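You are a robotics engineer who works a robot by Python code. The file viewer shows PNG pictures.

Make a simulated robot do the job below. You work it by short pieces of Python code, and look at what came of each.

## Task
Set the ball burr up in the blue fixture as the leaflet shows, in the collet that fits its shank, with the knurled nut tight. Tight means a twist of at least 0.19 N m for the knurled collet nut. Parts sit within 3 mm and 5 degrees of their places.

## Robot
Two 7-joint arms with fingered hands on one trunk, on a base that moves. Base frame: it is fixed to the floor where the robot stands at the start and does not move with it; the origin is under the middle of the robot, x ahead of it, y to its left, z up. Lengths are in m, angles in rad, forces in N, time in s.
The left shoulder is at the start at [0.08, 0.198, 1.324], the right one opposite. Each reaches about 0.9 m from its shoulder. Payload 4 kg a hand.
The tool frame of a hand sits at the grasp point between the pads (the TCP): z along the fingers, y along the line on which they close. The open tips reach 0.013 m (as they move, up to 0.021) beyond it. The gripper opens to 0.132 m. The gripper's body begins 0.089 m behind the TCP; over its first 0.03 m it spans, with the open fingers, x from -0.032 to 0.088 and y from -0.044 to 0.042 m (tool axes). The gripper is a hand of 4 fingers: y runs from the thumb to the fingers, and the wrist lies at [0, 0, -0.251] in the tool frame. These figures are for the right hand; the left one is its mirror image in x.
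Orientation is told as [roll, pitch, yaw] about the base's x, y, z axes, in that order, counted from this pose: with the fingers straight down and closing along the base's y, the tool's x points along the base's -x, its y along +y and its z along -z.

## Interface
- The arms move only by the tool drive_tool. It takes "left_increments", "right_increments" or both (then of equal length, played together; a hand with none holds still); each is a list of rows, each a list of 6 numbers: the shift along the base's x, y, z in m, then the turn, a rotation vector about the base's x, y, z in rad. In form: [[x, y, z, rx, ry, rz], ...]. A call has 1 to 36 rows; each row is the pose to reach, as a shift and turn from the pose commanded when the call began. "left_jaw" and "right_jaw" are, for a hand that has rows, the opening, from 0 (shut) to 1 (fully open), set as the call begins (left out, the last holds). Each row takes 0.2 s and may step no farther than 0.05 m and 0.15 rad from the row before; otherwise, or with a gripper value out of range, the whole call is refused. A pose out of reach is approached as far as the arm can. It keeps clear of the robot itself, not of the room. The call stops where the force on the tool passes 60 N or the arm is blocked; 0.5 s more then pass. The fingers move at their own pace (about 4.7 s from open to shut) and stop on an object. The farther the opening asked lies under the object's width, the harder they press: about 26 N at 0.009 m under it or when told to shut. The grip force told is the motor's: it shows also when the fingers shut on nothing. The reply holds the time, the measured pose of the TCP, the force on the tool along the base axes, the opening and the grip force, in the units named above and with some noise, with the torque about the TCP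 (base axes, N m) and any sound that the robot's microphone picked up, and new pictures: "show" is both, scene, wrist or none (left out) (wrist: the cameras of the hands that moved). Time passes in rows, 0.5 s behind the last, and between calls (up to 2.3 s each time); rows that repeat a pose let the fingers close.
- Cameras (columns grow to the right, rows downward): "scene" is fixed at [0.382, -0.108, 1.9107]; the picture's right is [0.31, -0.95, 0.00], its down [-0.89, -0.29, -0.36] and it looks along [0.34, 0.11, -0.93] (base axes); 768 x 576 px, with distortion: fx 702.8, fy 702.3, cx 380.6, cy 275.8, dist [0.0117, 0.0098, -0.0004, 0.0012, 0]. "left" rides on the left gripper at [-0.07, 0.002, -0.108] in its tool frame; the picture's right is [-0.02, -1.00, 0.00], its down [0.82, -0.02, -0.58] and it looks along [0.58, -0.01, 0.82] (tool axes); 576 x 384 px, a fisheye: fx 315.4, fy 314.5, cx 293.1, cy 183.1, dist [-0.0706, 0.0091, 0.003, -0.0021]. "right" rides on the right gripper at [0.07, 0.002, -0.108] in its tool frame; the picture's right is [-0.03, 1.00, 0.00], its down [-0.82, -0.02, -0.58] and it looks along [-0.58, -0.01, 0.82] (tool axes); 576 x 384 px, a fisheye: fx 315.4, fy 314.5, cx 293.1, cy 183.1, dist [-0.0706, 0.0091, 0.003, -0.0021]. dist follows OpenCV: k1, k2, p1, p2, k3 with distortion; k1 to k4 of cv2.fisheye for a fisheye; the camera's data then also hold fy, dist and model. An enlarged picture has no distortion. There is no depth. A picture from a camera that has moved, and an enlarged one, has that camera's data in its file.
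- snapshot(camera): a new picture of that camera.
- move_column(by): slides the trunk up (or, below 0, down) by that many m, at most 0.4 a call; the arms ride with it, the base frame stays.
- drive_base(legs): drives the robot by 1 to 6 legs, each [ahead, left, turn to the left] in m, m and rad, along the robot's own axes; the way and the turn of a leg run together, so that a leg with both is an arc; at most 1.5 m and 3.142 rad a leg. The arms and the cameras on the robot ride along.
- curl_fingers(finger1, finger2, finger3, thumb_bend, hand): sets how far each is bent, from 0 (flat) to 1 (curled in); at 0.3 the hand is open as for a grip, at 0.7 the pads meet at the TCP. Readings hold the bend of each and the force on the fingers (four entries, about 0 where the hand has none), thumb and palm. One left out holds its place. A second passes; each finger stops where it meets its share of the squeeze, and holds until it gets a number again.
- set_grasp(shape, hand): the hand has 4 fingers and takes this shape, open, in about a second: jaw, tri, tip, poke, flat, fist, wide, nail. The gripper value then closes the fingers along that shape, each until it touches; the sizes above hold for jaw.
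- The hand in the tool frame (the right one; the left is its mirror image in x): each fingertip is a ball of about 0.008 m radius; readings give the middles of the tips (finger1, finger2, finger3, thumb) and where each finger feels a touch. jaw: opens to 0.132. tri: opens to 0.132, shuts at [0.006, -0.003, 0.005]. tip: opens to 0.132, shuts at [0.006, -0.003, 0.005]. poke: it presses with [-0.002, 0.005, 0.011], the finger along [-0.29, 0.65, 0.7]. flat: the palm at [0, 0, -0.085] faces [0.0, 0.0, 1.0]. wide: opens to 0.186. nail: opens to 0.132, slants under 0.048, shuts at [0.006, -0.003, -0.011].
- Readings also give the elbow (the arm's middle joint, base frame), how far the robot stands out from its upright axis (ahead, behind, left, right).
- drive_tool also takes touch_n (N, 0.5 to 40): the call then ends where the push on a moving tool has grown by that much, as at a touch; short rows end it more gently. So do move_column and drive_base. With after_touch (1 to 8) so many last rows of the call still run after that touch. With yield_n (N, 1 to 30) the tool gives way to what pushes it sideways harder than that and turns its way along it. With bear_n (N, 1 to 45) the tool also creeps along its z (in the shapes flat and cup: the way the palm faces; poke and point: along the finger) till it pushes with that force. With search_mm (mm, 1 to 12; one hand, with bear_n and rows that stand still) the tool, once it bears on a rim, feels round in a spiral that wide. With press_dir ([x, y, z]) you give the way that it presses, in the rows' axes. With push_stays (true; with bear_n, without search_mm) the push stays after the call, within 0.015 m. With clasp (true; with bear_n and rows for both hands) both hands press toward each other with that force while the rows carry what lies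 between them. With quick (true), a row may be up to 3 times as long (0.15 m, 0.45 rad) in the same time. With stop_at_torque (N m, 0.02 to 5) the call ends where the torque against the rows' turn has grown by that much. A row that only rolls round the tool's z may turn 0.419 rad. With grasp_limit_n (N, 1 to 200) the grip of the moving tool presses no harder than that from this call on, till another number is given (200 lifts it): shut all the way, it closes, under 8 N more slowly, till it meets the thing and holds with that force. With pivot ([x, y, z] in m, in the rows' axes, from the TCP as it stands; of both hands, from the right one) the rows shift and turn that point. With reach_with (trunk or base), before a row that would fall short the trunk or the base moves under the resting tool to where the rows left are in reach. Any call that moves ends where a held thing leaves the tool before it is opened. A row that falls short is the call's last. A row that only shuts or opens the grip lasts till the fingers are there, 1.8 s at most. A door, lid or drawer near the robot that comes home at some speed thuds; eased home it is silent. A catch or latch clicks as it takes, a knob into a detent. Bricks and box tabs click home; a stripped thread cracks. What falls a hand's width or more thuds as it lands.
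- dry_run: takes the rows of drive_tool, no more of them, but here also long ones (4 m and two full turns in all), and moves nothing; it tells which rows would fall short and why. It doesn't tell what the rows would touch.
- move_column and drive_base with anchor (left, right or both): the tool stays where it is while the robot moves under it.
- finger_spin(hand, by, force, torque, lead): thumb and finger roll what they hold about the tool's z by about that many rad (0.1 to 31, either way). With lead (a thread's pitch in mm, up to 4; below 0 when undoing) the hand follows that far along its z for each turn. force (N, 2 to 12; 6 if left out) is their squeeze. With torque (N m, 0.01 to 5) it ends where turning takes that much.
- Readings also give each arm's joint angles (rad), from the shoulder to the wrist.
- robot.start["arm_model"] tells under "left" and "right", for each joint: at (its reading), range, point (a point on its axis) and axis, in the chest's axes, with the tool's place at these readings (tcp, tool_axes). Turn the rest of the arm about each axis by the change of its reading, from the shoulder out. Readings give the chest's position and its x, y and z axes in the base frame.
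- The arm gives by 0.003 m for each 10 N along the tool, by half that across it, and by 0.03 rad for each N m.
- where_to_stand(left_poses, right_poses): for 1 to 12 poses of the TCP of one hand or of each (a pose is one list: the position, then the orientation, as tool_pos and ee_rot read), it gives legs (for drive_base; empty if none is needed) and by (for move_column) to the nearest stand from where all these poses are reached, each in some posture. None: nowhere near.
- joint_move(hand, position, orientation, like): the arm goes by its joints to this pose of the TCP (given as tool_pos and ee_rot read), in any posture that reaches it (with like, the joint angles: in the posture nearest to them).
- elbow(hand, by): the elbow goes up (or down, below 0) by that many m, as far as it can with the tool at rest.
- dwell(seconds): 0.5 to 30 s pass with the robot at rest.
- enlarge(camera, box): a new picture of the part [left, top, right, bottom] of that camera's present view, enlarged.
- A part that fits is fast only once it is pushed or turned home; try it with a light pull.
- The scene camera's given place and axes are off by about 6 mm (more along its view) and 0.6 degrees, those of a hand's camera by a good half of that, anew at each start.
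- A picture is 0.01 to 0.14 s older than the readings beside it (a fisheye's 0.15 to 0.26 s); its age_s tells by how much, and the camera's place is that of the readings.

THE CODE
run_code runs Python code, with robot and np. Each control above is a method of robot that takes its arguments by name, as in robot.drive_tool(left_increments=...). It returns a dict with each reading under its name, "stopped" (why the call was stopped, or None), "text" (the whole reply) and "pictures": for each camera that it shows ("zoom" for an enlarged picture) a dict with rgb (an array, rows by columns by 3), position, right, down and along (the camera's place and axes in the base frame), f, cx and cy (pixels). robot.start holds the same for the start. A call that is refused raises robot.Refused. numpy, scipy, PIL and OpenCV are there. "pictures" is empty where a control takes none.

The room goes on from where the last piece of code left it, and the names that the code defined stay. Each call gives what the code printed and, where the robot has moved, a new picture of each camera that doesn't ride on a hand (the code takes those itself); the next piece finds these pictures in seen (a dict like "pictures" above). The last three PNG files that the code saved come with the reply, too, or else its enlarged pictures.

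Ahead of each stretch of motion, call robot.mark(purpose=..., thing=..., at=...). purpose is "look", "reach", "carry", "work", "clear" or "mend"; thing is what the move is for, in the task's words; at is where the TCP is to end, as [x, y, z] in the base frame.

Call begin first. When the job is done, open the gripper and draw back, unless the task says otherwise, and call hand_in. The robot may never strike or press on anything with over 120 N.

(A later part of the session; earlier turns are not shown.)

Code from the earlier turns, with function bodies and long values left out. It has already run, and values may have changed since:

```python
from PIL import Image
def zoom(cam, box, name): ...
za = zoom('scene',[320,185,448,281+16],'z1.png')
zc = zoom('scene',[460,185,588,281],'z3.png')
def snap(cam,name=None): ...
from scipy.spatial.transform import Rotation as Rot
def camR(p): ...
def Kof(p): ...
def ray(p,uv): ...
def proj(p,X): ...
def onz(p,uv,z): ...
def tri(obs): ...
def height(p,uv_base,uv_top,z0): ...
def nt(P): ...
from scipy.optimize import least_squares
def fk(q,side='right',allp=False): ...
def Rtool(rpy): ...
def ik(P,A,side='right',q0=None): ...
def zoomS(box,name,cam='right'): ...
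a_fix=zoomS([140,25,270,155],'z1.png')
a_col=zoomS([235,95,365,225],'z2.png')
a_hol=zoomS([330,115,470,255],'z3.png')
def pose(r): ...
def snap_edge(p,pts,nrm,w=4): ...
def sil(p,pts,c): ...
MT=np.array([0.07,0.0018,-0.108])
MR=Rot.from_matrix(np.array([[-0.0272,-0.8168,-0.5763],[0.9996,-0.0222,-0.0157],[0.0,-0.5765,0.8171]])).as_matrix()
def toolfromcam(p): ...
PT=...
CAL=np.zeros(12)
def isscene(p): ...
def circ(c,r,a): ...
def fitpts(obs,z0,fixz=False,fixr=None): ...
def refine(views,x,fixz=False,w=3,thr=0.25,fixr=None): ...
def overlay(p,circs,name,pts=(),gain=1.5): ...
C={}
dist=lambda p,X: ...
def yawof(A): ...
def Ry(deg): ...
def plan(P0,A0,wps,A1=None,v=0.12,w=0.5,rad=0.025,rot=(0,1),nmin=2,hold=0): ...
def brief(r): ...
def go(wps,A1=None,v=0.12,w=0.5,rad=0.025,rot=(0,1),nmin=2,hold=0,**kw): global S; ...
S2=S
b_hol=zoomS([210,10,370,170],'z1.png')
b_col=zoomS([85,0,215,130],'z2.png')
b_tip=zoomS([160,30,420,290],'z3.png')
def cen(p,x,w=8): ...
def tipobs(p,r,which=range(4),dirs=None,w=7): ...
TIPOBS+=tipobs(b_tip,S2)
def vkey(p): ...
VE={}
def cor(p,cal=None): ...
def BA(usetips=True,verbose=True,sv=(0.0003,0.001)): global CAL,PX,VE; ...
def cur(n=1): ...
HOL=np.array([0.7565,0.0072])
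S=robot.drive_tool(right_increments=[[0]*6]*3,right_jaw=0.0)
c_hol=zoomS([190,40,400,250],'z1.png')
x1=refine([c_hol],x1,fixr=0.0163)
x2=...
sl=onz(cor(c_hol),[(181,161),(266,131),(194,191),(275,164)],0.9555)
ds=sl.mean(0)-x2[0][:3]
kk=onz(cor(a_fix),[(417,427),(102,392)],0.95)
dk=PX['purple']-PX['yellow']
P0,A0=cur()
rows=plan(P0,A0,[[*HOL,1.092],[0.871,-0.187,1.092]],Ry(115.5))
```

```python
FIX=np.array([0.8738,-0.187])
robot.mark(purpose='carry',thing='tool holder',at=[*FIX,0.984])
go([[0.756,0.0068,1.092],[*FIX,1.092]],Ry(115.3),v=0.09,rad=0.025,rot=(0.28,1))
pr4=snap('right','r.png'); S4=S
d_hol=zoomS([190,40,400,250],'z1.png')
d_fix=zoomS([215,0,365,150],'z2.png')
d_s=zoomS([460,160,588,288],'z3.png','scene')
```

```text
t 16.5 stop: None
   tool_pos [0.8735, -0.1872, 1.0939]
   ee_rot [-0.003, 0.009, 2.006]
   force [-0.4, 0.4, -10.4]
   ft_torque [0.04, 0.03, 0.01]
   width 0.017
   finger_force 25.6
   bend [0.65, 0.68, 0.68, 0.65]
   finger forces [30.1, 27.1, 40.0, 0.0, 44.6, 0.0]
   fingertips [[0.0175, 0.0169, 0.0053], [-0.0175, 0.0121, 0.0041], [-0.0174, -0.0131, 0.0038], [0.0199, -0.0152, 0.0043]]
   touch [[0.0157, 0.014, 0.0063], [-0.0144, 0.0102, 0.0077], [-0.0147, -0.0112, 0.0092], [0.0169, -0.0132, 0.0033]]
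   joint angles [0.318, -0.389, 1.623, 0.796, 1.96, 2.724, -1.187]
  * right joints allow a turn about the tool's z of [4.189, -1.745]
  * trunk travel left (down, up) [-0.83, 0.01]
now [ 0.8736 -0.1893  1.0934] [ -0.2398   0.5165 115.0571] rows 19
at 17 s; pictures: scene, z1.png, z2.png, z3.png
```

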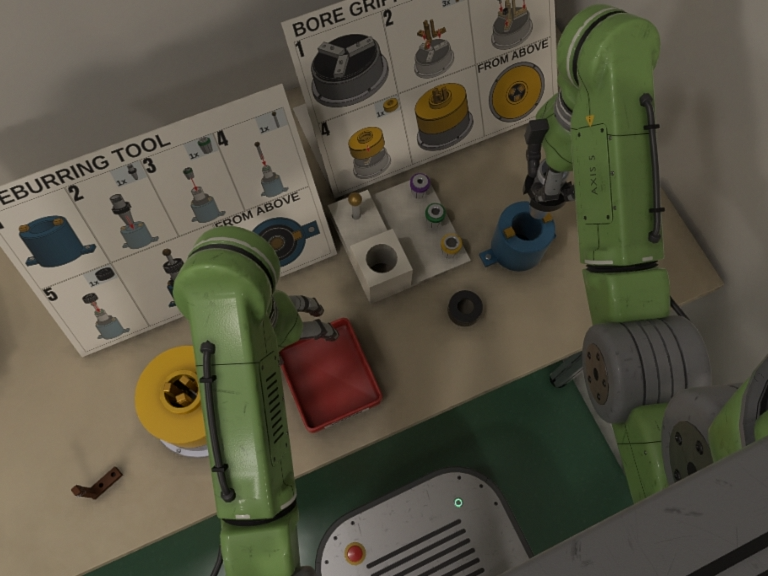

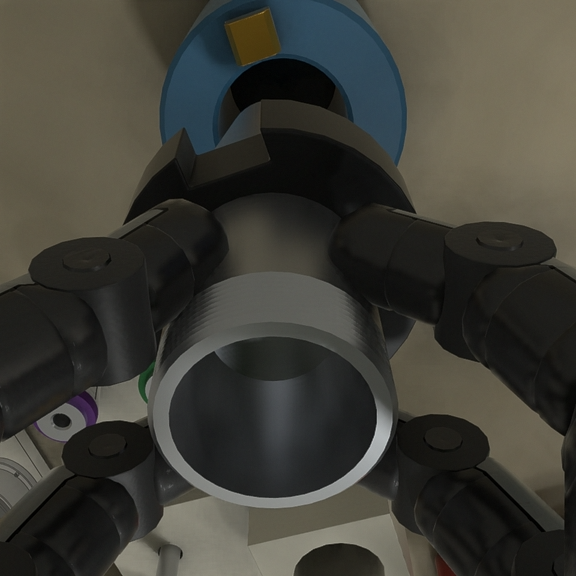

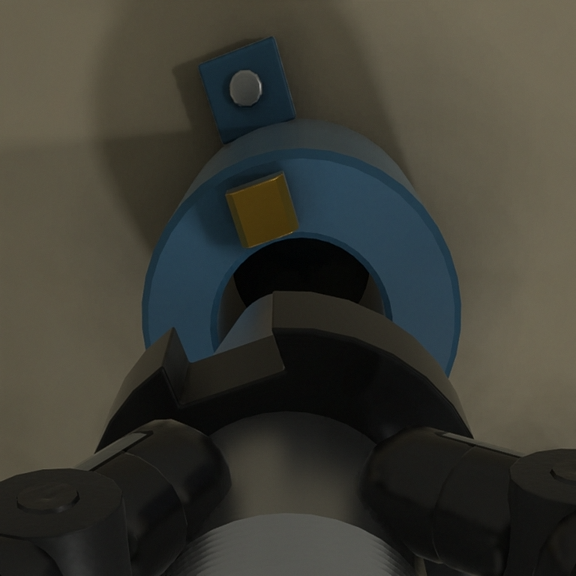

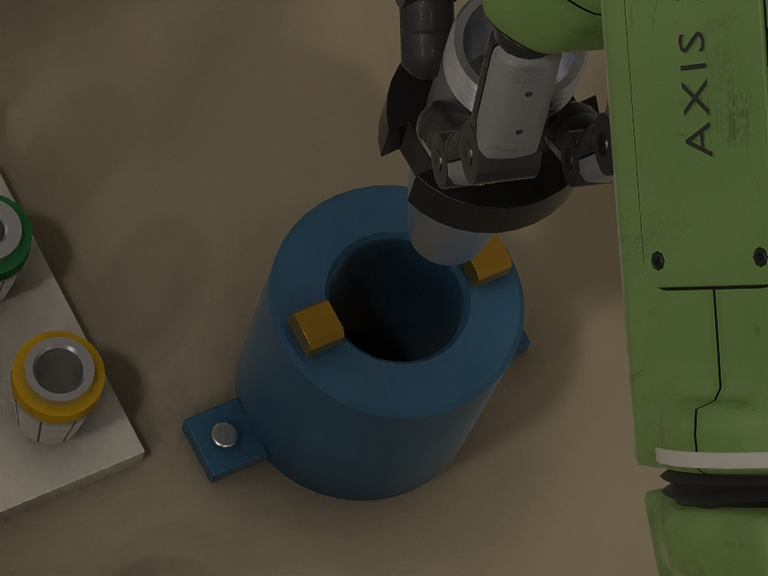

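```python
def circ3(c,n,r,a):
    n=np.array(n,float); n/=np.linalg.norm(n); e1=np.cross([0,1.,0],n); e1/=np.linalg.norm(e1); e2=np.cross(n,e1)
    return np.array(c)+r*(np.cos(a)[:,None]*e1+np.sin(a)[:,None]*e2)
def edges3(p,c,n,r,w=4,thr=0.25,N=72,mask=None):
    a=np.linspace(0,2*np.pi,N,endpoint=False); u=proj(cor(p),circ3(c,n,r,a)); tg=np.roll(u,-1,0)-np.roll(u,1,0); nr=np.c_[tg[:,1],-tg[:,0]]; nr/=np.linalg.norm(nr,axis=1,keepdims=True)
    e,s=snap_edge(p,u,nr,w); H,W=p['rgb'].shape[:2]; ok=(s>thr)&(e[:,0]>1)&(e[:,1]>1)&(e[:,0]<W-2)&(e[:,1]<H-2)
    if mask: ok&=mask(e)
    return e[ok]
def fitbody(obs,c0,n0=(0,0,1)):
    # obs: (pic, pts, depth below top along the axis, radius)
    D=[(cor(p)['position'],ray(cor(p),e).reshape(-1,3),h,r) for p,e,h,r in obs]
    def f(x):
        n=np.r_[x[3:5],1]; n/=np.linalg.norm(n); res=[]
        for o,d,h,r in D:
            c=x[:3]-h*n; Q=o+d*(((c-o)@n)/(d@n))[:,None]; res.append((np.linalg.norm(Q-c,axis=1)-r)*1000*np.sqrt(20/len(d)))
        return np.concatenate(res)
    s=least_squares(f,np.r_[c0,n0[0],n0[1]],x_scale=[.001]*3+[.02]*2,loss='soft_l1',f_scale=.1)
    n=np.r_[s.x[3:5],1]; return s.x[:3],n/np.linalg.norm(n),np.median(np.abs(s.fun))
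up=np.array([0,0,1.])
fl_c=[(136,213),(155,183),(181,161),(266,131),(320,137),(370,163),(412,212)]
print('before',fitbody([(c_hol,edges3(c_hol,x1[0][:3],up,.0163),0,.0163),(c_hol,fl_c,.0445,.0318)],x1[0][:3]))
y1=fitpts([(d_hol,[(169,416),(377,416),(272,336),(272,498)])],1.11,fixr=0.0163)[0]
fl_d=[(133,210),(152,179),(177,158),(261,128),(320,134),(370,160),(412,209)]
hc,hn,m=fitbody([(d_hol,edges3(d_hol,y1[:3],up,.0163,w=6),0,.0163),(d_hol,fl_d,.0445,.0318)],y1[:3]);print('now',hc,hn,m,'flange',hc-hn*.0445,'bottom',hc-hn*.13)
P4,A4=toolfromcam(d_hol);print('in tool',A4.T@(hc-P4),A4.T@hn)
fc=hc-hn*.0445; q=cor(d_hol); d=ray(q,[(177,158),(261,128),(190,188),(271,160)]); sl=q['position']+d*(((fc-q['position'])@hn)/(d@hn))[:,None]; ds=sl.mean(0)-fc; print('slot',np.degrees(np.arctan2(ds[1],ds[0])))
for z in (0.936,0.940,0.944):
    o=fitpts([(d_fix,[(143,310),(461,310),(302,149),(215,177),(400,187)])],z,fixz=True)[0]; i=fitpts([(d_fix,[(211,325),(392,316),(303,233),(222,280),(368,260)])],z,fixz=True)[0]
    k=onz(cor(d_fix),(261,211),z+.009)-i[:3]
    print(z,o,i,np.degrees(np.arctan2(k[1],k[0])))
print(tri([(cor(d_fix),(261,212)),(cor(zc),(519,190)),(cor(a_fix),(125,365))]))
print(proj(cor(d_hol),PX['purple']),proj(cor(d_hol),PX['bhole']))
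```

```text
before (array([0.7564, 0.0062, 0.9988]), array([ 0.007 , -0.0092,  0.9999]), np.float64(0.01708584136869909))
now [ 0.8738 -0.1888  1.1105] [-0.0253  0.0407  0.9989] 0.013753918038911933 flange [ 0.8749 -0.1906  1.0661] bottom [ 0.8771 -0.1941  0.9807]
in tool [-0.0002 -0.0005 -0.0172] [-0.0385  0.0015 -0.9993]
slot -47.71812350255603
0.936 [ 0.8711 -0.189   0.936   0.0429] [ 0.871  -0.1887  0.936   0.0246] -47.860663895910974
0.94 [ 0.8715 -0.19    0.94    0.0423] [ 0.8714 -0.1897  0.94    0.0243] -47.879643008934565
0.944 [ 0.872  -0.1909  0.944   0.0417] [ 0.8719 -0.1906  0.944   0.0239] -47.89917248280947
(array([ 0.8934, -0.2115,  0.9473]), [np.float64(0.0015993750270855373), np.float64(0.0011681822311233804), np.float64(0.00046276706806203257)])
[ 53.0287 422.5542] [163.0377 555.0774]
at 17 s; pictures: none, as the robot has not moved
```

```python
d_far=zoomS([190,170,370,320],'z1.png')
for k in ('purple','bhole','ball','blk2','bblk2'): print(k,proj(cor(d_far),PX[k]))
Image.fromarray(pr4['rgb']).save('r.png')
```

```text
purple [ 60.4211 112.9468]
bhole [191.3904 270.7201]
ball [174.6605 366.0252]
blk2 [282.6498 260.8565]
bblk2 [156.6909 331.2086]
at 17 s; pictures: z1.png, r.png
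```

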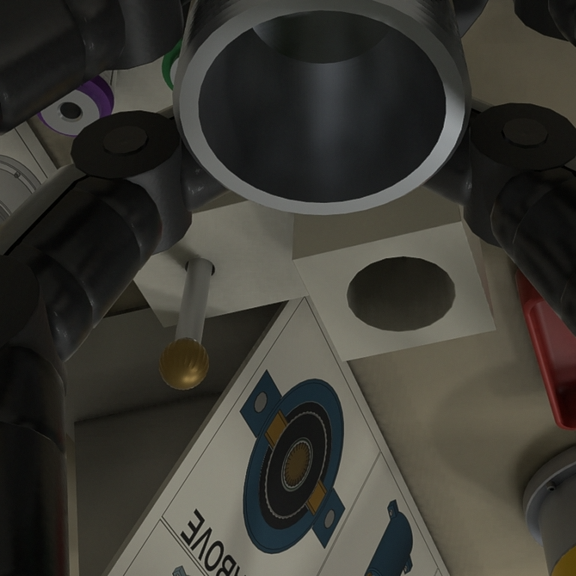

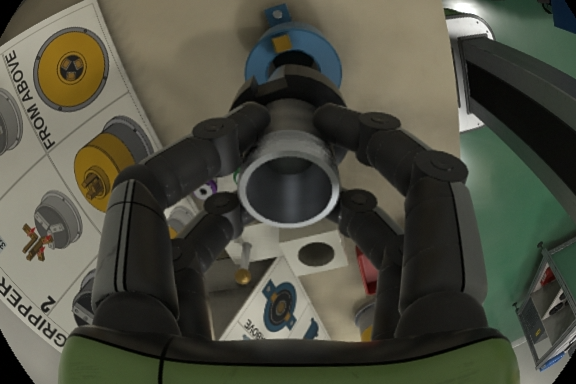

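```python
PT['purple'].append((d_far,(71,110)));PT['bhole'].append((d_far,(200,268)));PT['ball'].append((d_far,(184,363.5)))
PT['blk2'].append((d_far,(292,259)));PT['bblk2'].append((d_far,(165,328)));PT['blk1'].append((d_far,(465,222)))
PT['blk3']=[(d_far,(495,330)),(b_hol,(509,332)),(za,(310,526))]
PT['blk4']=[(d_far,(342,361)),(za,(211,313))]
def cenpts(p,uv,z): 
    x=fitpts([(p,uv)],z,fixz=True)[0]; return (p,tuple(proj(cor(p),x[:3])))
PT['fix']=[cenpts(d_fix,[(211,325),(392,316),(303,233),(222,280),(368,260)],.94),cen(zc,np.array([.8734,-.1867,.94,.0244]),3),cenpts(a_fix,[(245,273),(169,350),(290,464),(205,425),(340,449),(190,295)],.94)]
BA(True,sv=(0.0006,0.0025))
hc,hn,m=fitbody([(d_hol,edges3(d_hol,fitpts([(d_hol,[(169,416),(377,416),(272,336),(272,498)])],1.11,fixr=0.0163)[0][:3],up,.0163,w=6),0,.0163),(d_hol,fl_d,.0445,.0318)],y1[:3]);print('now',hc,hn,m,'flange',hc-hn*.0445,'bottom',hc-hn*.13)
print('before',fitbody([(c_hol,edges3(c_hol,fitpts([(c_hol,[(168,414),(377,414),(272,331),(272,498)])],1.0,fixr=0.0163)[0][:3],up,.0163),0,.0163),(c_hol,fl_c,.0445,.0318)],x1[0][:3]))
```

```text
cal [ 0.0007  0.0014 -0.0037  0.0011  0.005  -0.0038  0.0022 -0.0034  0.0005
 -0.0089  0.0049  0.0078] r 0.008277456056384655 
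sd [0.0005 0.0004 0.0006 0.0025 0.0028 0.0019 0.0037 0.0031 0.0032 0.0031
 0.0036 0.0024 0.0002] rms 0.6038899612028079
[[ 0.0001  0.     -0.0001 -0.0005  0.002  -0.0007]
 [ 0.0006 -0.0003 -0.0009 -0.0002  0.0014  0.0006]
 [-0.0004 -0.0007  0.      0.0025 -0.0006  0.0009]
 [-0.0008  0.0002  0.0003 -0.0001 -0.0035 -0.0009]]
nut [ 0.7421 -0.1349  0.882 ] [0.0007 0.0007 0.0013] [0.1 0.2 0.3]
green [ 0.8705 -0.0476  0.9081] [0.0009 0.0008 0.0015] [0.2 0.2 0.3]
yellow [ 0.8269 -0.0861  0.9082] [0.0008 0.0007 0.0015] [0.3 0.3 0.2]
purple [ 0.914  -0.009   0.9081] [0.0009 0.0009 0.0013] [0.2 0.2 0.1 0.1]
ball [0.8315 0.0719 0.951 ] [0.0008 0.001  0.0013] [0.1 0.1 0. ]
screw [ 0.8388 -0.1476  0.8673] [0.0012 0.0008 0.0026] [0.3 0.3]
plate [ 0.8235 -0.1222  0.8681] [0.0009 0.0008 0.0016] [0.6 0.3 0.4]
blk1 [ 0.7532 -0.0431  0.9383] [0.0007 0.0007 0.0012] [0.2 0.6 0.5 1.5]
blk2 [0.8079 0.0046 0.9381] [0.0007 0.0008 0.0012] [0.2 0.3 0.2 0.1]
blk0 [ 0.7537 -0.0437  0.8588] [0.0008 0.0008 0.0014] [0.4 0.1 0.2 0.4]
bblk1 [0.88   0.0684 0.8946] [0.001  0.0012 0.0016] [0.1 0.1]
bblk2 [0.8342 0.1207 0.8944] [0.001  0.0013 0.0016] [0.2 0.2 0. ]
bhole [0.8317 0.0719 0.8936] [0.0009 0.0011 0.0015] [0.  0.2 0.2 0.1]
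foot [ 0.8226 -0.1483  0.8593] [0.0009 0.0008 0.0016] [0.2 0.1 0.2]
hol [0.7566 0.0059 1.0007] [0.0006 0.0009 0.0012] [0.1 0.2 0.1]
flange [0.7568 0.0058 0.9561] [0.0007 0.0008 0.0013] [0.1 0.1 0. ]
blk3 [0.7078 0.0088 0.9381] [0.0007 0.0008 0.0013] [0.2 0.1 0.2]
blk4 [0.7617 0.0565 0.9381] [0.0008 0.001  0.0013] [0.1 0.1]
fix [ 0.8736 -0.188   0.9388] [0.0007 0.0007 0.0013] [0.  0.1 0.2]
now [ 0.8746 -0.1881  1.1105] [-0.0333  0.0366  0.9988] 0.013940535013163996 flange [ 0.8761 -0.1898  1.0661] bottom [ 0.879  -0.1929  0.9807]
before (array([0.7562, 0.0062, 0.9989]), array([ 0.0012, -0.0088,  1.    ]), np.float64(0.01868279532482589))
at 17 s; pictures: none, as the robot has not moved
```

```python
FIX=PX['fix'][:2].copy(); ZF=PX['fix'][2]
def toolcor(p):
    # tool pose with this view's reading error taken out
    ve=VE.get(vkey(p),np.zeros(6)); R=camR(p); q=dict(p); q['position']=p['position']+R@ve[:3]; q['right'],q['down'],q['along']=(R@Rot.from_rotvec(ve[3:]).as_matrix()).T
    return toolfromcam(q)
def align(n):
    ax=np.cross(n,up); s=np.linalg.norm(ax); return Rot.from_rotvec(ax/s*np.arcsin(s)).as_matrix() if s>1e-9 else np.eye(3)
def go2(P0,A0,wps,A1=None,v=0.12,w=0.5,rad=0.025,rot=(0,1),nmin=2,hold=0,**kw):
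    global S
    rows=plan(P0,A0,wps,A1,v,w,rad,rot,nmin,hold)
    S=robot.drive_tool(right_increments=rows,**kw); brief(S)
    P,A=cur(); print('now',P,yawof(A),'rows',len(rows)); return S
P0,A0=toolcor(d_hol); Rc=Rot.from_euler('z',-0.2,degrees=True).as_matrix()@align(hn)
fc=hc-hn*.0445
P1=np.r_[FIX,ZF+0.018+0.014]+Rc@(P0-fc); print(P0,P1)
go2(P0,A0,[[P1[0],P1[1],P0[2]-0.035],P1],Rc@A0,v=0.06,rot=(0,0.4))
S5=S
e_hol=zoomS([190,20,400,230],'z1.png')
e_s=zoomS([470,180,580,263],'z2.png','scene')
```

```text
[ 0.8746 -0.1885  1.0932] [ 0.873  -0.1877  0.9981]
t 18.6 stop: None
   tool_pos [0.8716, -0.1857, 0.9988]
   ee_rot [0.013, -0.032, 2.006]
   force [0.1, 0.1, -10.2]
   ft_torque [0.04, 0.02, 0.01]
   width 0.017
   finger_force 26.4
   bend [0.65, 0.68, 0.68, 0.65]
   finger forces [30.9, 26.4, 40.7, 0.0, 44.7, 0.0]
   fingertips [[0.0175, 0.0169, 0.0053], [-0.0175, 0.0121, 0.0041], [-0.0174, -0.0131, 0.0038], [0.0199, -0.0152, 0.0043]]
   touch [[0.0154, 0.0137, 0.0059], [-0.0137, 0.011, 0.0077], [-0.0135, -0.0112, 0.0096], [0.0168, -0.0131, 0.004]]
   joint angles [0.34, -0.326, 1.222, 1.011, 2.21, 2.478, -0.99]
  * right joints allow a turn about the tool's z of [4.189, -2.094]
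  * trunk travel left (down, up) [-0.83, 0.01]
now [ 0.8715 -0.1877  0.9984] [  0.8516  -1.9836 115.0745] rows 8
at 19 s; pictures: scene, z1.png, z2.png
```

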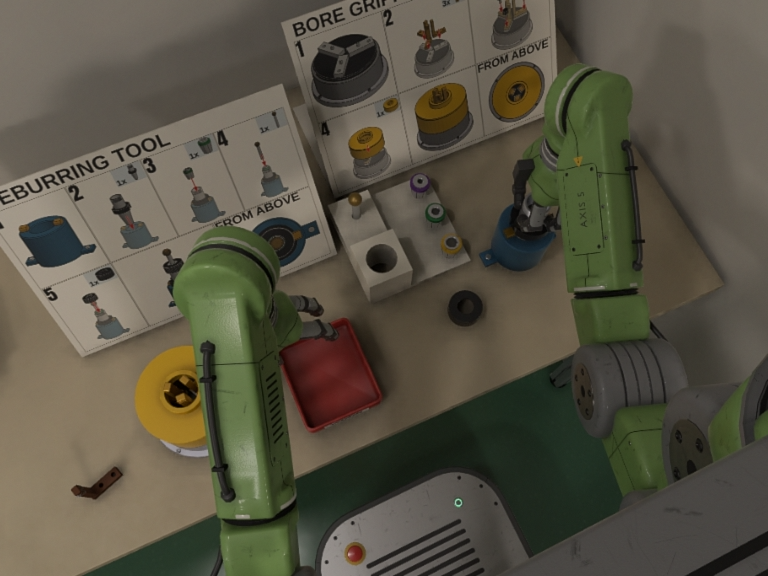

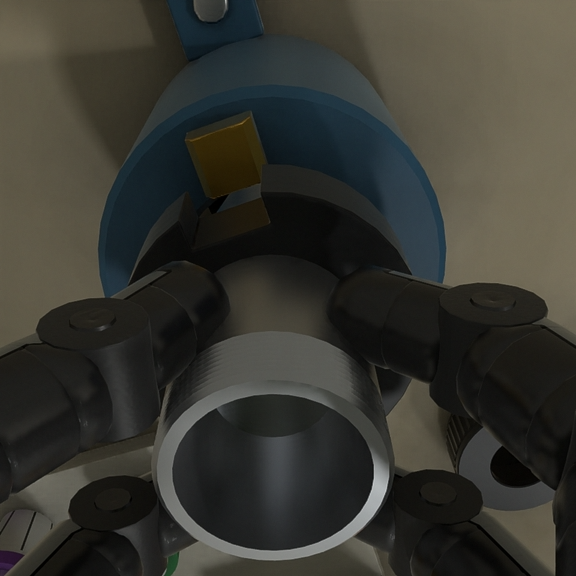

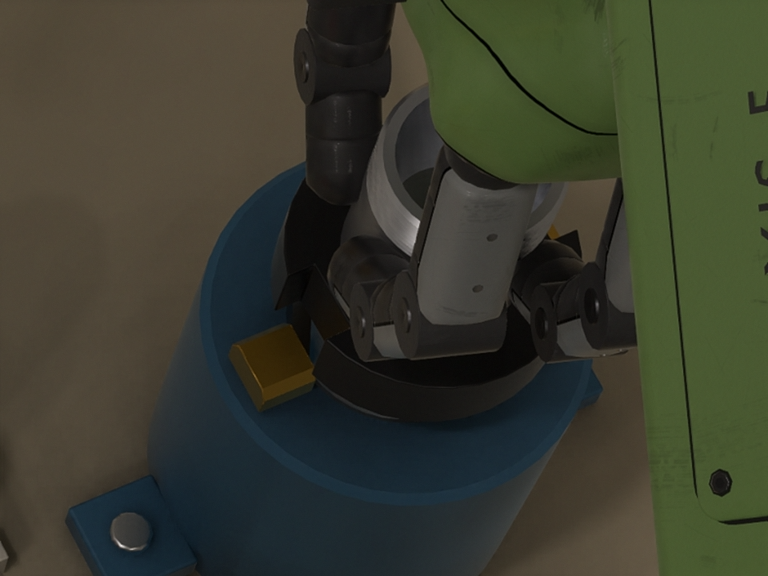

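```python
y1=fitpts([(e_hol,[(173,471),(374,471),(273,394),(273,549)])],1.015,fixr=0.0163)[0]
hc,hn,m=fitbody([(e_hol,edges3(e_hol,y1[:3],up,.0163),0,.0163),(e_hol,proj(cor(e_hol),cor(e_hol)['position']+(ray(d_hol,fl_d)@camR(d_hol))@camR(cor(e_hol)).T),.0445,.0318)],y1[:3]);print('now',hc,hn,m,'flange',hc-hn*.0445,hc-hn*.06)
o=fitpts([(e_hol,[(99,248),(446,250),(272,85),(160,130),(380,127)])],ZF-.001,fixz=True);print(o)
o=refine([e_hol],o[0],fixz=True);print(o)
fc=hc-hn*.0445; q=cor(e_hol); d=ray(q,[(180,223),(262,193),(193,251),(270,224)]); sl=q['position']+d*(((fc-q['position'])@hn)/(d@hn))[:,None]; ds=sl.mean(0)-fc; print('slot',np.degrees(np.arctan2(ds[1],ds[0])),sl)
k=onz(q,[(185,132),(251,110)],ZF);print(k,np.linalg.norm(k[0]-k[1]));ds=k.mean(0)-o[0][:3];print('key',np.degrees(np.arctan2(ds[1],ds[0])))
```

```text
now [ 0.8722 -0.1878  1.0156] [0.0055 0.0068 1.    ] 0.015979153803701168 flange [ 0.872  -0.1881  0.9711] [ 0.8719 -0.1882  0.9556]
(array([ 0.8719, -0.1887,  0.9378,  0.0425]), np.float64(0.0402416223197824))
(array([ 0.8722, -0.189 ,  0.9378,  0.0429]), np.float64(0.166), [57])
slot -47.69421276421125 [[ 0.8985 -0.2051  0.9711]
 [ 0.8865 -0.2165  0.9712]
 [ 0.8944 -0.2009  0.9711]
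 [ 0.8828 -0.2118  0.9712]]
[[ 0.9031 -0.2125  0.9388]
 [ 0.8917 -0.2224  0.9388]] 0.015114135810049454
key -48.34045274983487
at 19 s; pictures: none, as the robot has not moved
```

```python
rows=[[0,-0.0005*min(1,i/2),-0.002*i,0,0,-np.radians(0.6)*min(1,i/2)] for i in range(1,11)]
S=robot.drive_tool(right_increments=rows,touch_n=11); brief(S); print(cur()[0],yawof(cur()[1]))
f_hol=zoomS([190,20,400,230],'z1.png')
f_s=zoomS([470,180,580,263],'z2.png','scene')
```

```text
t 20.7 stop: stopped in row 8 (right hand): the force on the tool changed by as much as was asked; the commanded pose now lies on the row's line, as far along as the tool got
   tool_pos [0.8714, -0.1864, 0.9913]
   ee_rot [0.014, -0.033, 1.998]
   force [-1.0, 2.0, -7.3]
   ft_torque [0.01, -0.05, 0.01]
   width 0.0169
   finger_force 25.9
   bend [0.65, 0.68, 0.68, 0.65]
   finger forces [31.3, 26.7, 43.0, 0.0, 47.5, 0.0]
   fingertips [[0.0175, 0.0169, 0.0053], [-0.0175, 0.0121, 0.0041], [-0.0178, -0.0125, 0.0039], [0.0199, -0.0152, 0.0043]]
   touch [[0.016, 0.0134, 0.0073], [-0.014, 0.0099, 0.0075], [-0.0145, -0.0116, 0.0087], [0.0169, -0.0128, 0.005]]
   joint angles [0.34, -0.314, 1.19, 1.018, 2.225, 2.456, -0.963]
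  * right joints allow a turn about the tool's z of [4.189, -2.269]
  * trunk travel left (down, up) [-0.831, 0.009]
  * stopped in row 8 (right hand) the force on the tool changed by as much as was asked; the commanded pose now lies on the row's line, as far along as the tool got
[ 0.871  -0.1873  0.9899] [  0.8893  -1.9387 114.4995]
at 21 s; pictures: scene, z1.png, z2.png
```

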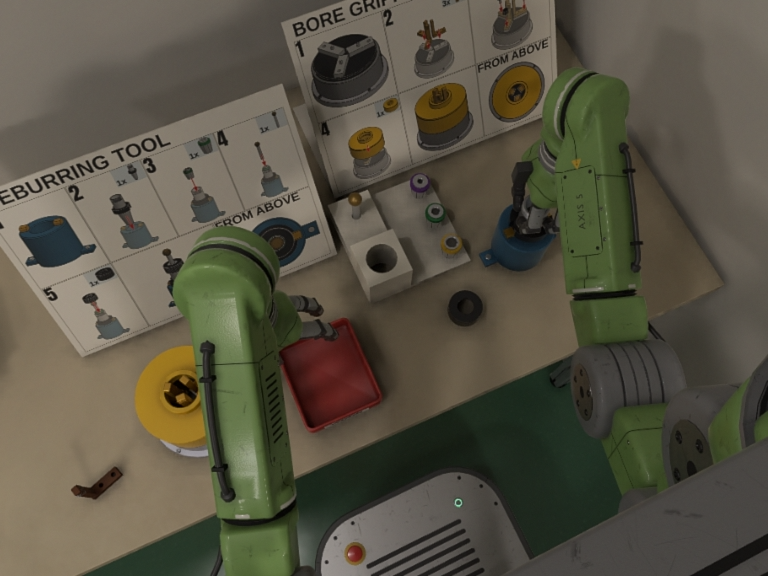

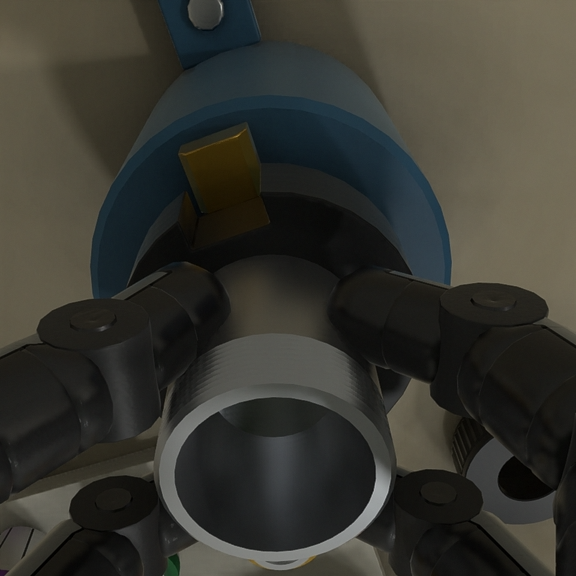

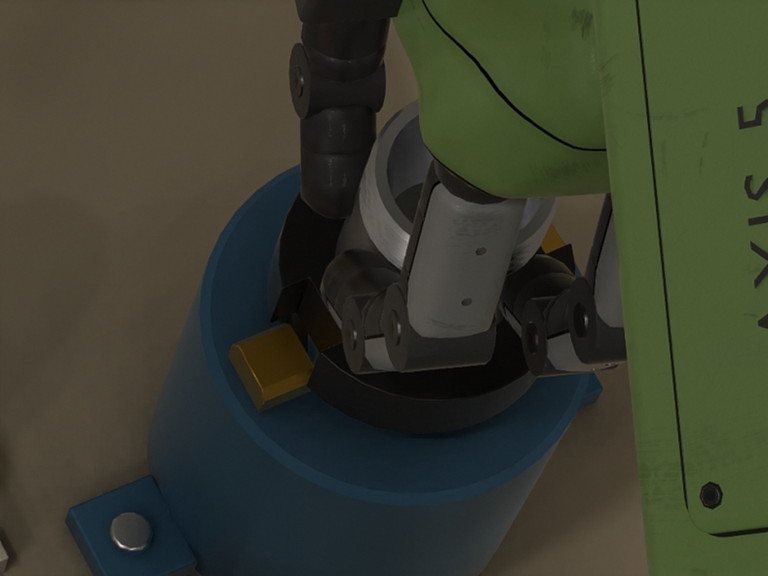

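```python
f_k=zoomS([235,50,315,130],'z1.png')
Image.fromarray(np.clip(f_k['rgb']*2.5,0,255).astype(np.uint8)).save('z1.png')
y1=fitpts([(f_hol,[(175,474),(376,474),(275,397),(275,552)])],1.007,fixr=0.0163)[0]
hc,hn,m=fitbody([(f_hol,edges3(f_hol,y1[:3],up,.0163),0,.0163),(f_hol,edges3(f_hol,y1[:3]-[0,0,.0445],up,.0318,w=7,thr=.15,mask=lambda e:(e[:,1]<268)&((e[:,0]>265)|(e[:,0]<178))),.0445,.0318)],y1[:3]);print('now',hc,hn,m,'flange',hc-hn*.0445,hc-hn*.06)
o=fitpts([(f_hol,[(91,268),(452,268),(272,96),(155,141),(385,140)])],ZF-.001,fixz=True);print(o)
o=refine([f_hol],o[0],fixz=True);print(o)
print(height(cor(c_hol),(266,131),(266,105),0.9555))
for z in (0.946,0.948,0.95): print(onz(cor(f_s),[(236,345),(288,324),(312,367),(262,389)],z))
```

```text
now [ 0.8712 -0.1874  1.0075] [-0.0099  0.0191  0.9998] 0.011431254616209436 flange [ 0.8717 -0.1882  0.963 ] [ 0.8718 -0.1885  0.9475]
(array([ 0.8714, -0.1878,  0.9378,  0.0426]), np.float64(0.04747885222769477))
(array([ 0.8718, -0.1886,  0.9378,  0.0426]), np.float64(0.076), [59])
(array([ 0.754 , -0.0259,  0.9555]), array([ 0.7543, -0.0259,  0.9379]))
[[ 0.8534 -0.1555  0.946 ]
 [ 0.8616 -0.1651  0.946 ]
 [ 0.8533 -0.1724  0.946 ]
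 [ 0.845  -0.1634  0.946 ]]
[[ 0.8524 -0.1554  0.948 ]
 [ 0.8606 -0.1649  0.948 ]
 [ 0.8523 -0.1723  0.948 ]
 [ 0.8441 -0.1633  0.948 ]]
[[ 0.8514 -0.1553  0.95  ]
 [ 0.8596 -0.1648  0.95  ]
 [ 0.8514 -0.1722  0.95  ]
 [ 0.8431 -0.1632  0.95  ]]
at 21 s; pictures: z1.png
```

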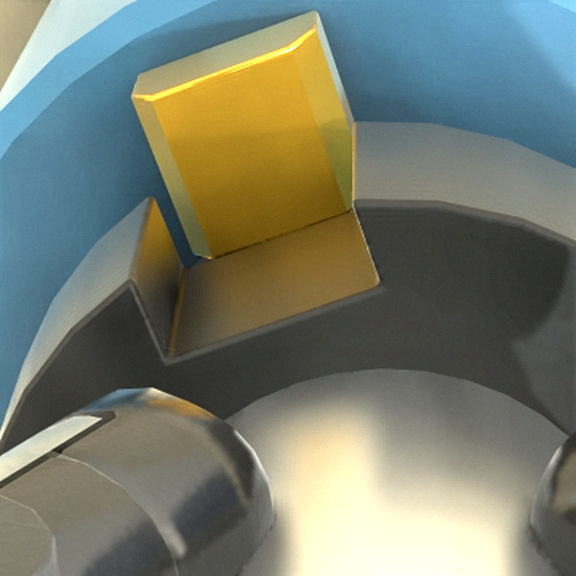

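```python
q=cor(f_k); ka=np.radians(-48.25); kr=np.array([np.cos(ka),np.sin(ka),0]); kt=np.array([-np.sin(ka),np.cos(ka),0]); O=np.r_[0.8717,-0.1884,ZF]
def kc(P): P=np.array(P).reshape(-1,3)-O; return np.round(np.c_[P@kr,P@kt,P[:,2]]*1000,2)
print('key base',kc(onz(q,[(138,73),(317,11)],ZF)))
print(kc(np.array(height(q,(138,73),(133,93),ZF))),kc(np.array(height(q,(228,42),(228,74),ZF))))
for dz in (.008,.009,.010): print('key top',kc(onz(q,[(157,99),(213,258),(300,48),(340,214)],ZF+dz)))
print('slot top',kc(onz(q,[(131,282),(168,360),(356,201),(381,286)],0.963)))
for z in (0.946,0.947,0.948): print('slot bot',kc(onz(q,[(150,199),(188,268),(356,123),(356,210)],z)))
```

```text
key base [[37.88  7.2   0.  ]
 [37.64 -7.42  0.  ]]
[[37.88  7.2   0.  ]
 [37.78  7.09  5.49]] [[37.75 -0.2   0.  ]
 [37.46 -0.63  8.79]]
key top [[37.34  5.1   8.  ]
 [25.07  5.59  8.  ]
 [37.28 -6.14  8.  ]
 [25.08 -4.87  8.  ]]
key top [[37.55  4.92  9.  ]
 [25.36  5.4   9.  ]
 [37.49 -6.25  9.  ]
 [25.37 -4.99  9.  ]]
key top [[37.76  4.74 10.  ]
 [25.66  5.22 10.  ]
 [37.71 -6.36 10.  ]
 [25.67 -5.1  10.  ]]
slot top [[30.1   8.62 24.18]
 [24.06  8.36 24.18]
 [30.3  -8.09 24.18]
 [24.21 -7.8  24.18]]
slot bot [[30.58  8.61  7.18]
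 [24.73  7.88  7.18]
 [30.8  -8.18  7.18]
 [24.73 -6.04  7.18]]
slot bot [[30.84  8.41  8.18]
 [25.02  7.68  8.18]
 [31.06 -8.28  8.18]
 [25.02 -6.15  8.18]]
slot bot [[31.09  8.2   9.18]
 [25.32  7.48  9.18]
 [31.31 -8.37  9.18]
 [25.32 -6.26  9.18]]
at 21 s; pictures: none, as the robot has not moved
```

```python
robot.mark(purpose='work',thing='tool holder',at=[0.8715,-0.188,0.984])
S=robot.drive_tool(right_increments=[[0]*6]*4,bear_n=15,search_mm=2,press_dir=[0,0,-1]); brief(S); print(cur()[0],yawof(cur()[1]))
g_hol=zoomS([190,20,400,230],'z1.png')
g_s=zoomS([470,180,580,263],'z2.png','scene')
g_k=zoomS([235,50,315,130],None)
Image.fromarray(np.clip(g_k['rgb']*1.8,0,255).astype(np.uint8)).save('z3.png')
```

```text
t 24.1 stop: stopped in row 4 (right hand): it sank and bears again, or is held from two sides; the commanded pose is now the measured one
   tool_pos [0.8727, -0.1853, 0.9822]
   ee_rot [0.021, -0.051, 1.99]
   force [-0.8, -0.8, -6.0]
   mean force [-0.01, 0.22, -3.78]
   ft_torque [-0.02, -0.09, -0.02]
   width 0.017
   finger_force 25.8
   bend [0.65, 0.68, 0.68, 0.65]
   finger forces [32.8, 26.7, 43.5, 0.0, 46.8, 0.0]
   fingertips [[0.0175, 0.0169, 0.0053], [-0.0175, 0.0121, 0.0041], [-0.0178, -0.0125, 0.0039], [0.0199, -0.0152, 0.0043]]
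   touch [[0.0155, 0.0141, 0.0062], [-0.0142, 0.0099, 0.0075], [-0.0144, -0.0103, 0.0097], [0.0171, -0.0132, 0.0047]]
   joint angles [0.351, -0.298, 1.154, 1.021, 2.258, 2.435, -0.949]
  * right joints allow a turn about the tool's z of [4.189, -2.269]
  * the right tool went since the first touch [0.0003, 0.0006, -0.0084]
  * trunk travel left (down, up) [-0.831, 0.009]
  * stopped in row 4 (right hand) it sank and bears again, or is held from two sides; the commanded pose is now the measured one
[ 0.8729 -0.187   0.9838] [  1.1372  -2.9462 114.1546]
at 24 s; pictures: scene, z1.png, z2.png, z3.png
```

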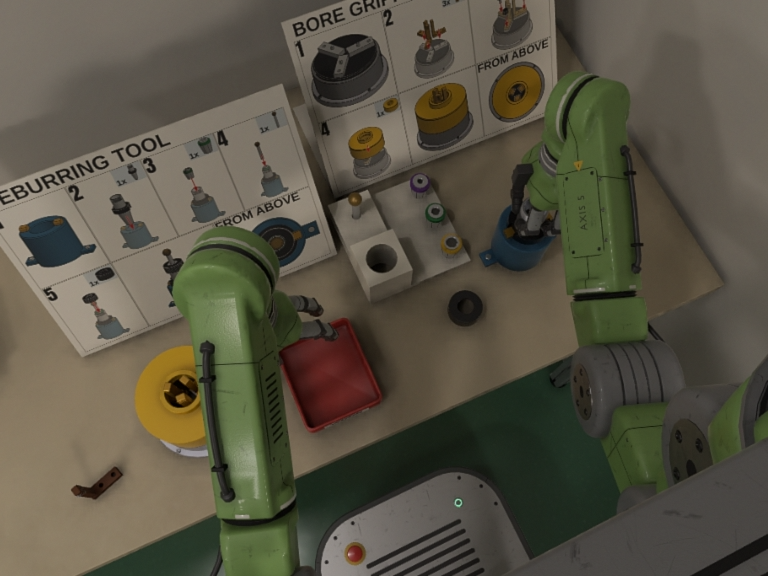

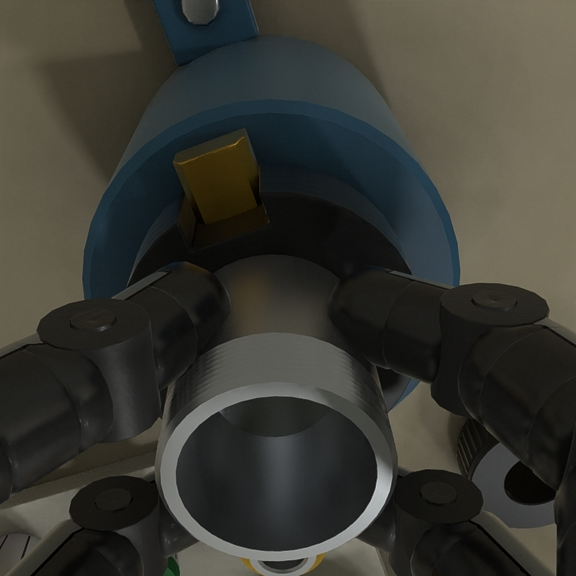

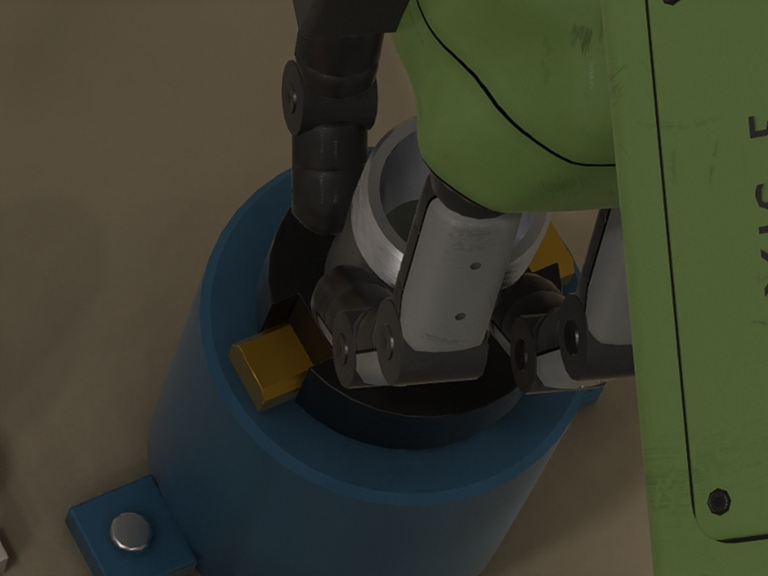

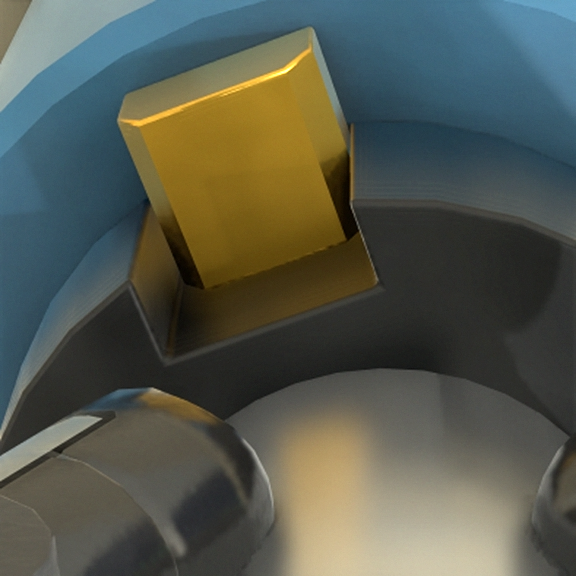

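```python
GR=PX['green'].copy()
q=cor(a_col)
def zat(q,uv,c,r):
    d=ray(q,uv); o=q['position']; a=d[:2]@d[:2]; b=2*d[:2]@(o[:2]-c[:2]); cc=np.sum((o[:2]-c[:2])**2)-r*r
    return (o+d*(-b-np.sqrt(b*b-4*a*cc))/(2*a))[2]
print('ring',zat(q,(258,292),GR,.016),zat(q,(258,305),GR,.016),'nose',zat(q,(258,318),GR,.0121),zat(q,(258,325),GR,.0121))
robot.mark(purpose='clear',thing='tool holder',at=[*FIX,0.984])
S=robot.drive_tool(right_increments=[[0]*6],right_jaw=0.34); print(S['stopped'],S['right_width'],S['right_force'])
robot.mark(purpose='reach',thing='green collet',at=[GR[0],GR[1],0.905])
P0,A0=cur()
go([[P0[0],P0[1],1.045],[GR[0],GR[1],1.025],[GR[0],GR[1],0.95]],Ry(42),rad=0.028,rot=(0.12,0.85),v=0.10,w=0.4)
S6=S
pr6=snap('right','r.png')
h_col=zoomS([200,10,380,190],'z1.png')
h_s=zoomS([470,165,590,275],'z2.png','scene')
```

```text
ring 0.8987719551620039 0.905309043632426 nose 0.9053621676738868 0.9087695659531374
None 0.0463 [0.1, 1.0, -0.3]
t 30.6 stop: None
   tool_pos [0.872, -0.0476, 0.9491]
   ee_rot [-0.002, 0.003, 0.731]
   force [-0.2, 0.3, 0.6]
   ft_torque [-0.04, -0.02, 0.04]
   width 0.0463
   finger_force 0.0
   bend [0.56, 0.56, 0.56, 0.56]
   finger forces [0.1, 0.0, 0.0, 0.1, 0.1, 0.0]
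   fingertips [[0.0182, 0.0308, 0.0061], [-0.0176, 0.0315, 0.0047], [-0.0182, -0.0309, 0.0052], [0.0198, -0.0297, 0.0053]]
   joint angles [0.045, 0.178, 0.55, 1.112, 2.279, 2.328, 0.675]
  * right joints allow a turn about the tool's z of [2.443, -3.84]
  * trunk travel left (down, up) [-0.831, 0.009]
now [ 0.8719 -0.0474  0.9493] [-0.1016  0.0042 41.9729] rows 16
at 31 s; pictures: scene, r.png, z1.png, z2.png
```

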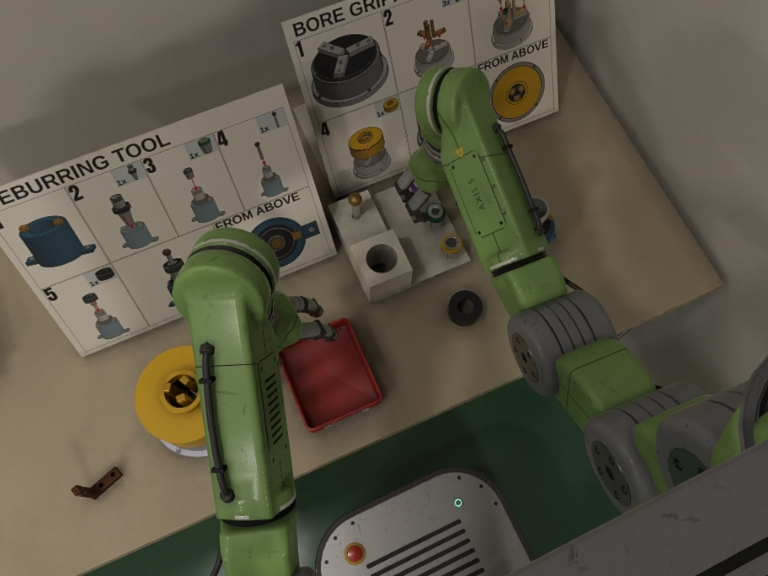

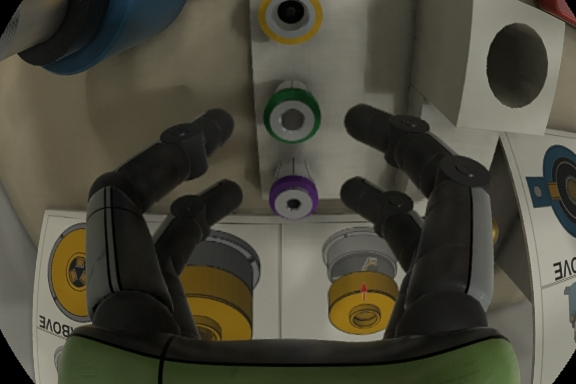

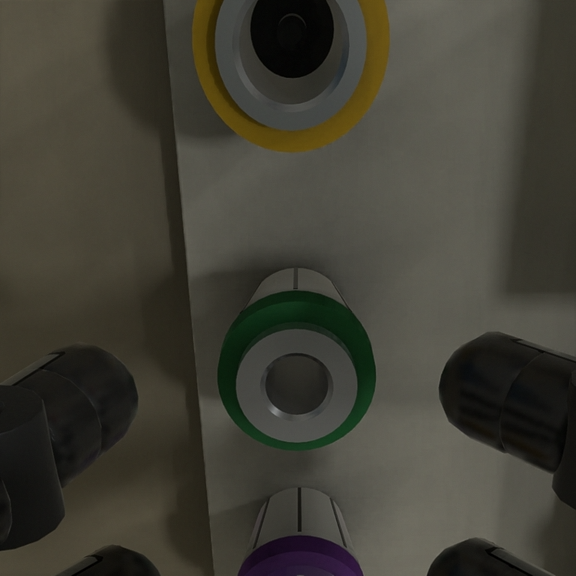

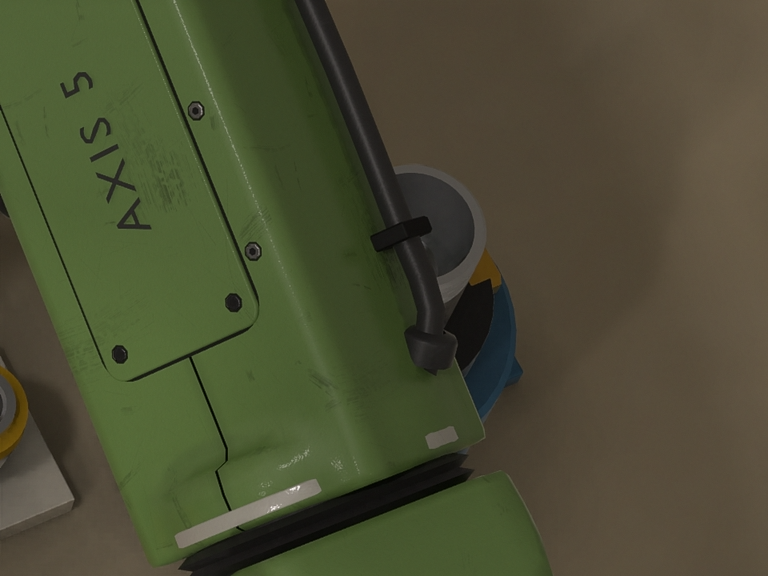

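```python
h_p=zoomS([240,150,350,260],None); h_b=zoomS([430,20,576,166],'z1.png')
PT['green'].append(cenpts(h_col,[(236,384),(357,384),(296,329),(297,442)],GR[2]))
PT['green'][-1]=cen(h_col,np.r_[onz(cor(h_col),PT['green'][-1][1],GR[2]),.0121],3)
PT['yellow'].append(cenpts(h_col,[(215,45),(367,45),(292,131)],GR[2]))
PT['purple'].append(cen(h_p,np.r_[onz(cor(pr6),(293.5,204),GR[2]),.0121],6))
BA(True,sv=(0.0006,0.0025))
print(toolcor(h_col)[0])
```

```text
cal [ 0.0005  0.0016 -0.0037  0.0027  0.0064 -0.0031  0.002  -0.0054 -0.
 -0.0116  0.0051  0.0073] r 0.008279990110559495 
sd [0.0004 0.0004 0.0006 0.0025 0.0026 0.0019 0.0037 0.0031 0.0031 0.003
 0.0035 0.0023 0.0002] rms 0.6136684268836629
[[ 0.     -0.0001 -0.0001  0.0004  0.0012 -0.0005]
 [ 0.0006 -0.0006 -0.0007  0.0011  0.0011  0.0003]
 [-0.0003 -0.001   0.0004  0.0028  0.0004  0.0012]
 [-0.      0.0008 -0.0005 -0.0026 -0.     -0.    ]
 [-0.0008  0.0001  0.0004  0.0001 -0.0029 -0.0003]]
nut [ 0.7415 -0.1352  0.8813] [0.0006 0.0006 0.0012] [0.1 0.2 0.3]
green [ 0.87   -0.0479  0.907 ] [0.0008 0.0007 0.0014] [0.2 0.2 0.3 0.1]
yellow [ 0.8267 -0.0862  0.9068] [0.0006 0.0006 0.0013] [0.2 0.3 0.4 0.2]
purple [ 0.9136 -0.0091  0.9067] [0.0008 0.0008 0.0012] [0.2 0.2 0.2 0.  0.3]
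ball [0.8311 0.0719 0.9499] [0.0007 0.0009 0.0012] [0.1 0.1 0. ]
screw [ 0.8383 -0.148   0.8663] [0.0011 0.0007 0.0025] [0.3 0.3]
plate [ 0.8229 -0.1225  0.8672] [0.0008 0.0006 0.0015] [0.6 0.3 0.3]
blk1 [ 0.7527 -0.0432  0.9376] [0.0005 0.0006 0.0012] [0.2 0.6 0.5 1.5]
blk2 [0.8075 0.0045 0.9371] [0.0006 0.0007 0.0012] [0.2 0.3 0.2 0.1]
blk0 [ 0.753  -0.0441  0.8582] [0.0007 0.0007 0.0014] [0.3 0.1 0.2 0.4]
bblk1 [0.8796 0.0683 0.8933] [0.0009 0.001  0.0016] [0.1 0.1]
bblk2 [0.8337 0.1207 0.8931] [0.0008 0.0011 0.0015] [0.2 0.2 0.1]
bhole [0.8312 0.0719 0.8923] [0.0007 0.001  0.0014] [0.  0.2 0.2 0.1]
foot [ 0.822  -0.1486  0.8584] [0.0008 0.0006 0.0015] [0.3 0.2 0.2]
hol [0.7563 0.0059 1.    ] [0.0005 0.0008 0.0011] [0.1 0.2 0.1]
flange [0.7563 0.0057 0.9553] [0.0006 0.0008 0.0012] [0.1 0.1 0. ]
blk3 [0.7072 0.0086 0.9374] [0.0006 0.0008 0.0013] [0.2 0.2 0.2]
blk4 [0.7612 0.0564 0.9371] [0.0007 0.0009 0.0013] [0.1 0.1]
fix [ 0.8732 -0.1883  0.938 ] [0.0007 0.0006 0.0012] [0.  0.1 0.1]
[ 0.8724 -0.047   0.9503]
at 31 s; pictures: z1.png
```

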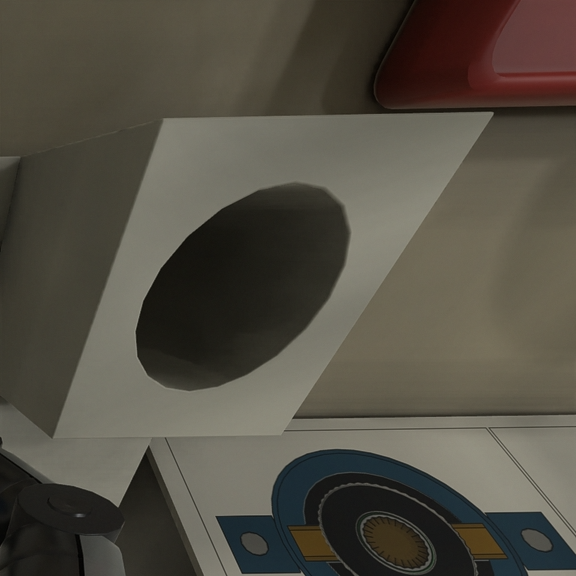

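```python
PT['blk1']=PT['blk1'][:3]+[(h_b,(163,118))];PT['blk2'].append((h_b,(53,438)));PT['blk3'].append((h_b,(494,112)));PT['blk4'].append((h_b,(283,435)))
BA(True,False,sv=(0.0006,0.0025)); GR=PX['green'].copy(); print(CAL,GR,PX['fix'])
P0,A0=toolcor(h_col); print(P0)
go2(P0,A0,[[GR[0],GR[1],0.93],[GR[0],GR[1],GR[2]-0.0067+0.0045]],Ry(42),v=0.05,right_jaw=0.23)
i_col=zoomS([200,60,380,240],'z1.png')
x=refine([i_col],np.r_[GR,.0121],fixr=.0121,w=10)[0]; P,A=toolfromcam(i_col); print(x,A.T@(x[:3]-P))
```

```text
[ 0.0006  0.0019 -0.0037  0.0046  0.0059 -0.0033  0.0009 -0.0051 -0.0005
 -0.0116  0.0061  0.0064] [ 0.8701 -0.0478  0.9066] [ 0.8733 -0.1885  0.9378]
[ 0.8723 -0.0469  0.9506]
t 32.1 stop: None
   tool_pos [0.8703, -0.0483, 0.902]
   ee_rot [-0.002, 0.001, 0.731]
   force [0.4, 0.6, -0.1]
   ft_torque [-0.04, -0.01, 0.0]
   width 0.0289
   finger_force 0.0
   bend [0.61, 0.61, 0.61, 0.61]
   finger forces [0.0, 0.1, 0.0, 0.1, 0.0, 0.0]
   fingertips [[0.018, 0.0236, 0.0051], [-0.0177, 0.0221, 0.0047], [-0.0181, -0.0235, 0.0049], [0.0183, -0.0222, 0.0048]]
   joint angles [0.044, 0.208, 0.424, 1.094, 2.398, 2.14, 0.798]
  * right joints allow a turn about the tool's z of [2.269, -3.84]
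  * trunk travel left (down, up) [-0.831, 0.009]
now [ 0.8699 -0.0481  0.9019] [-0.1495 -0.0161 42.0549] rows 5
[ 0.871  -0.0476  0.9074  0.0121] [-0.0012 -0.0004 -0.0054]
at 32 s; pictures: scene, z1.png
```

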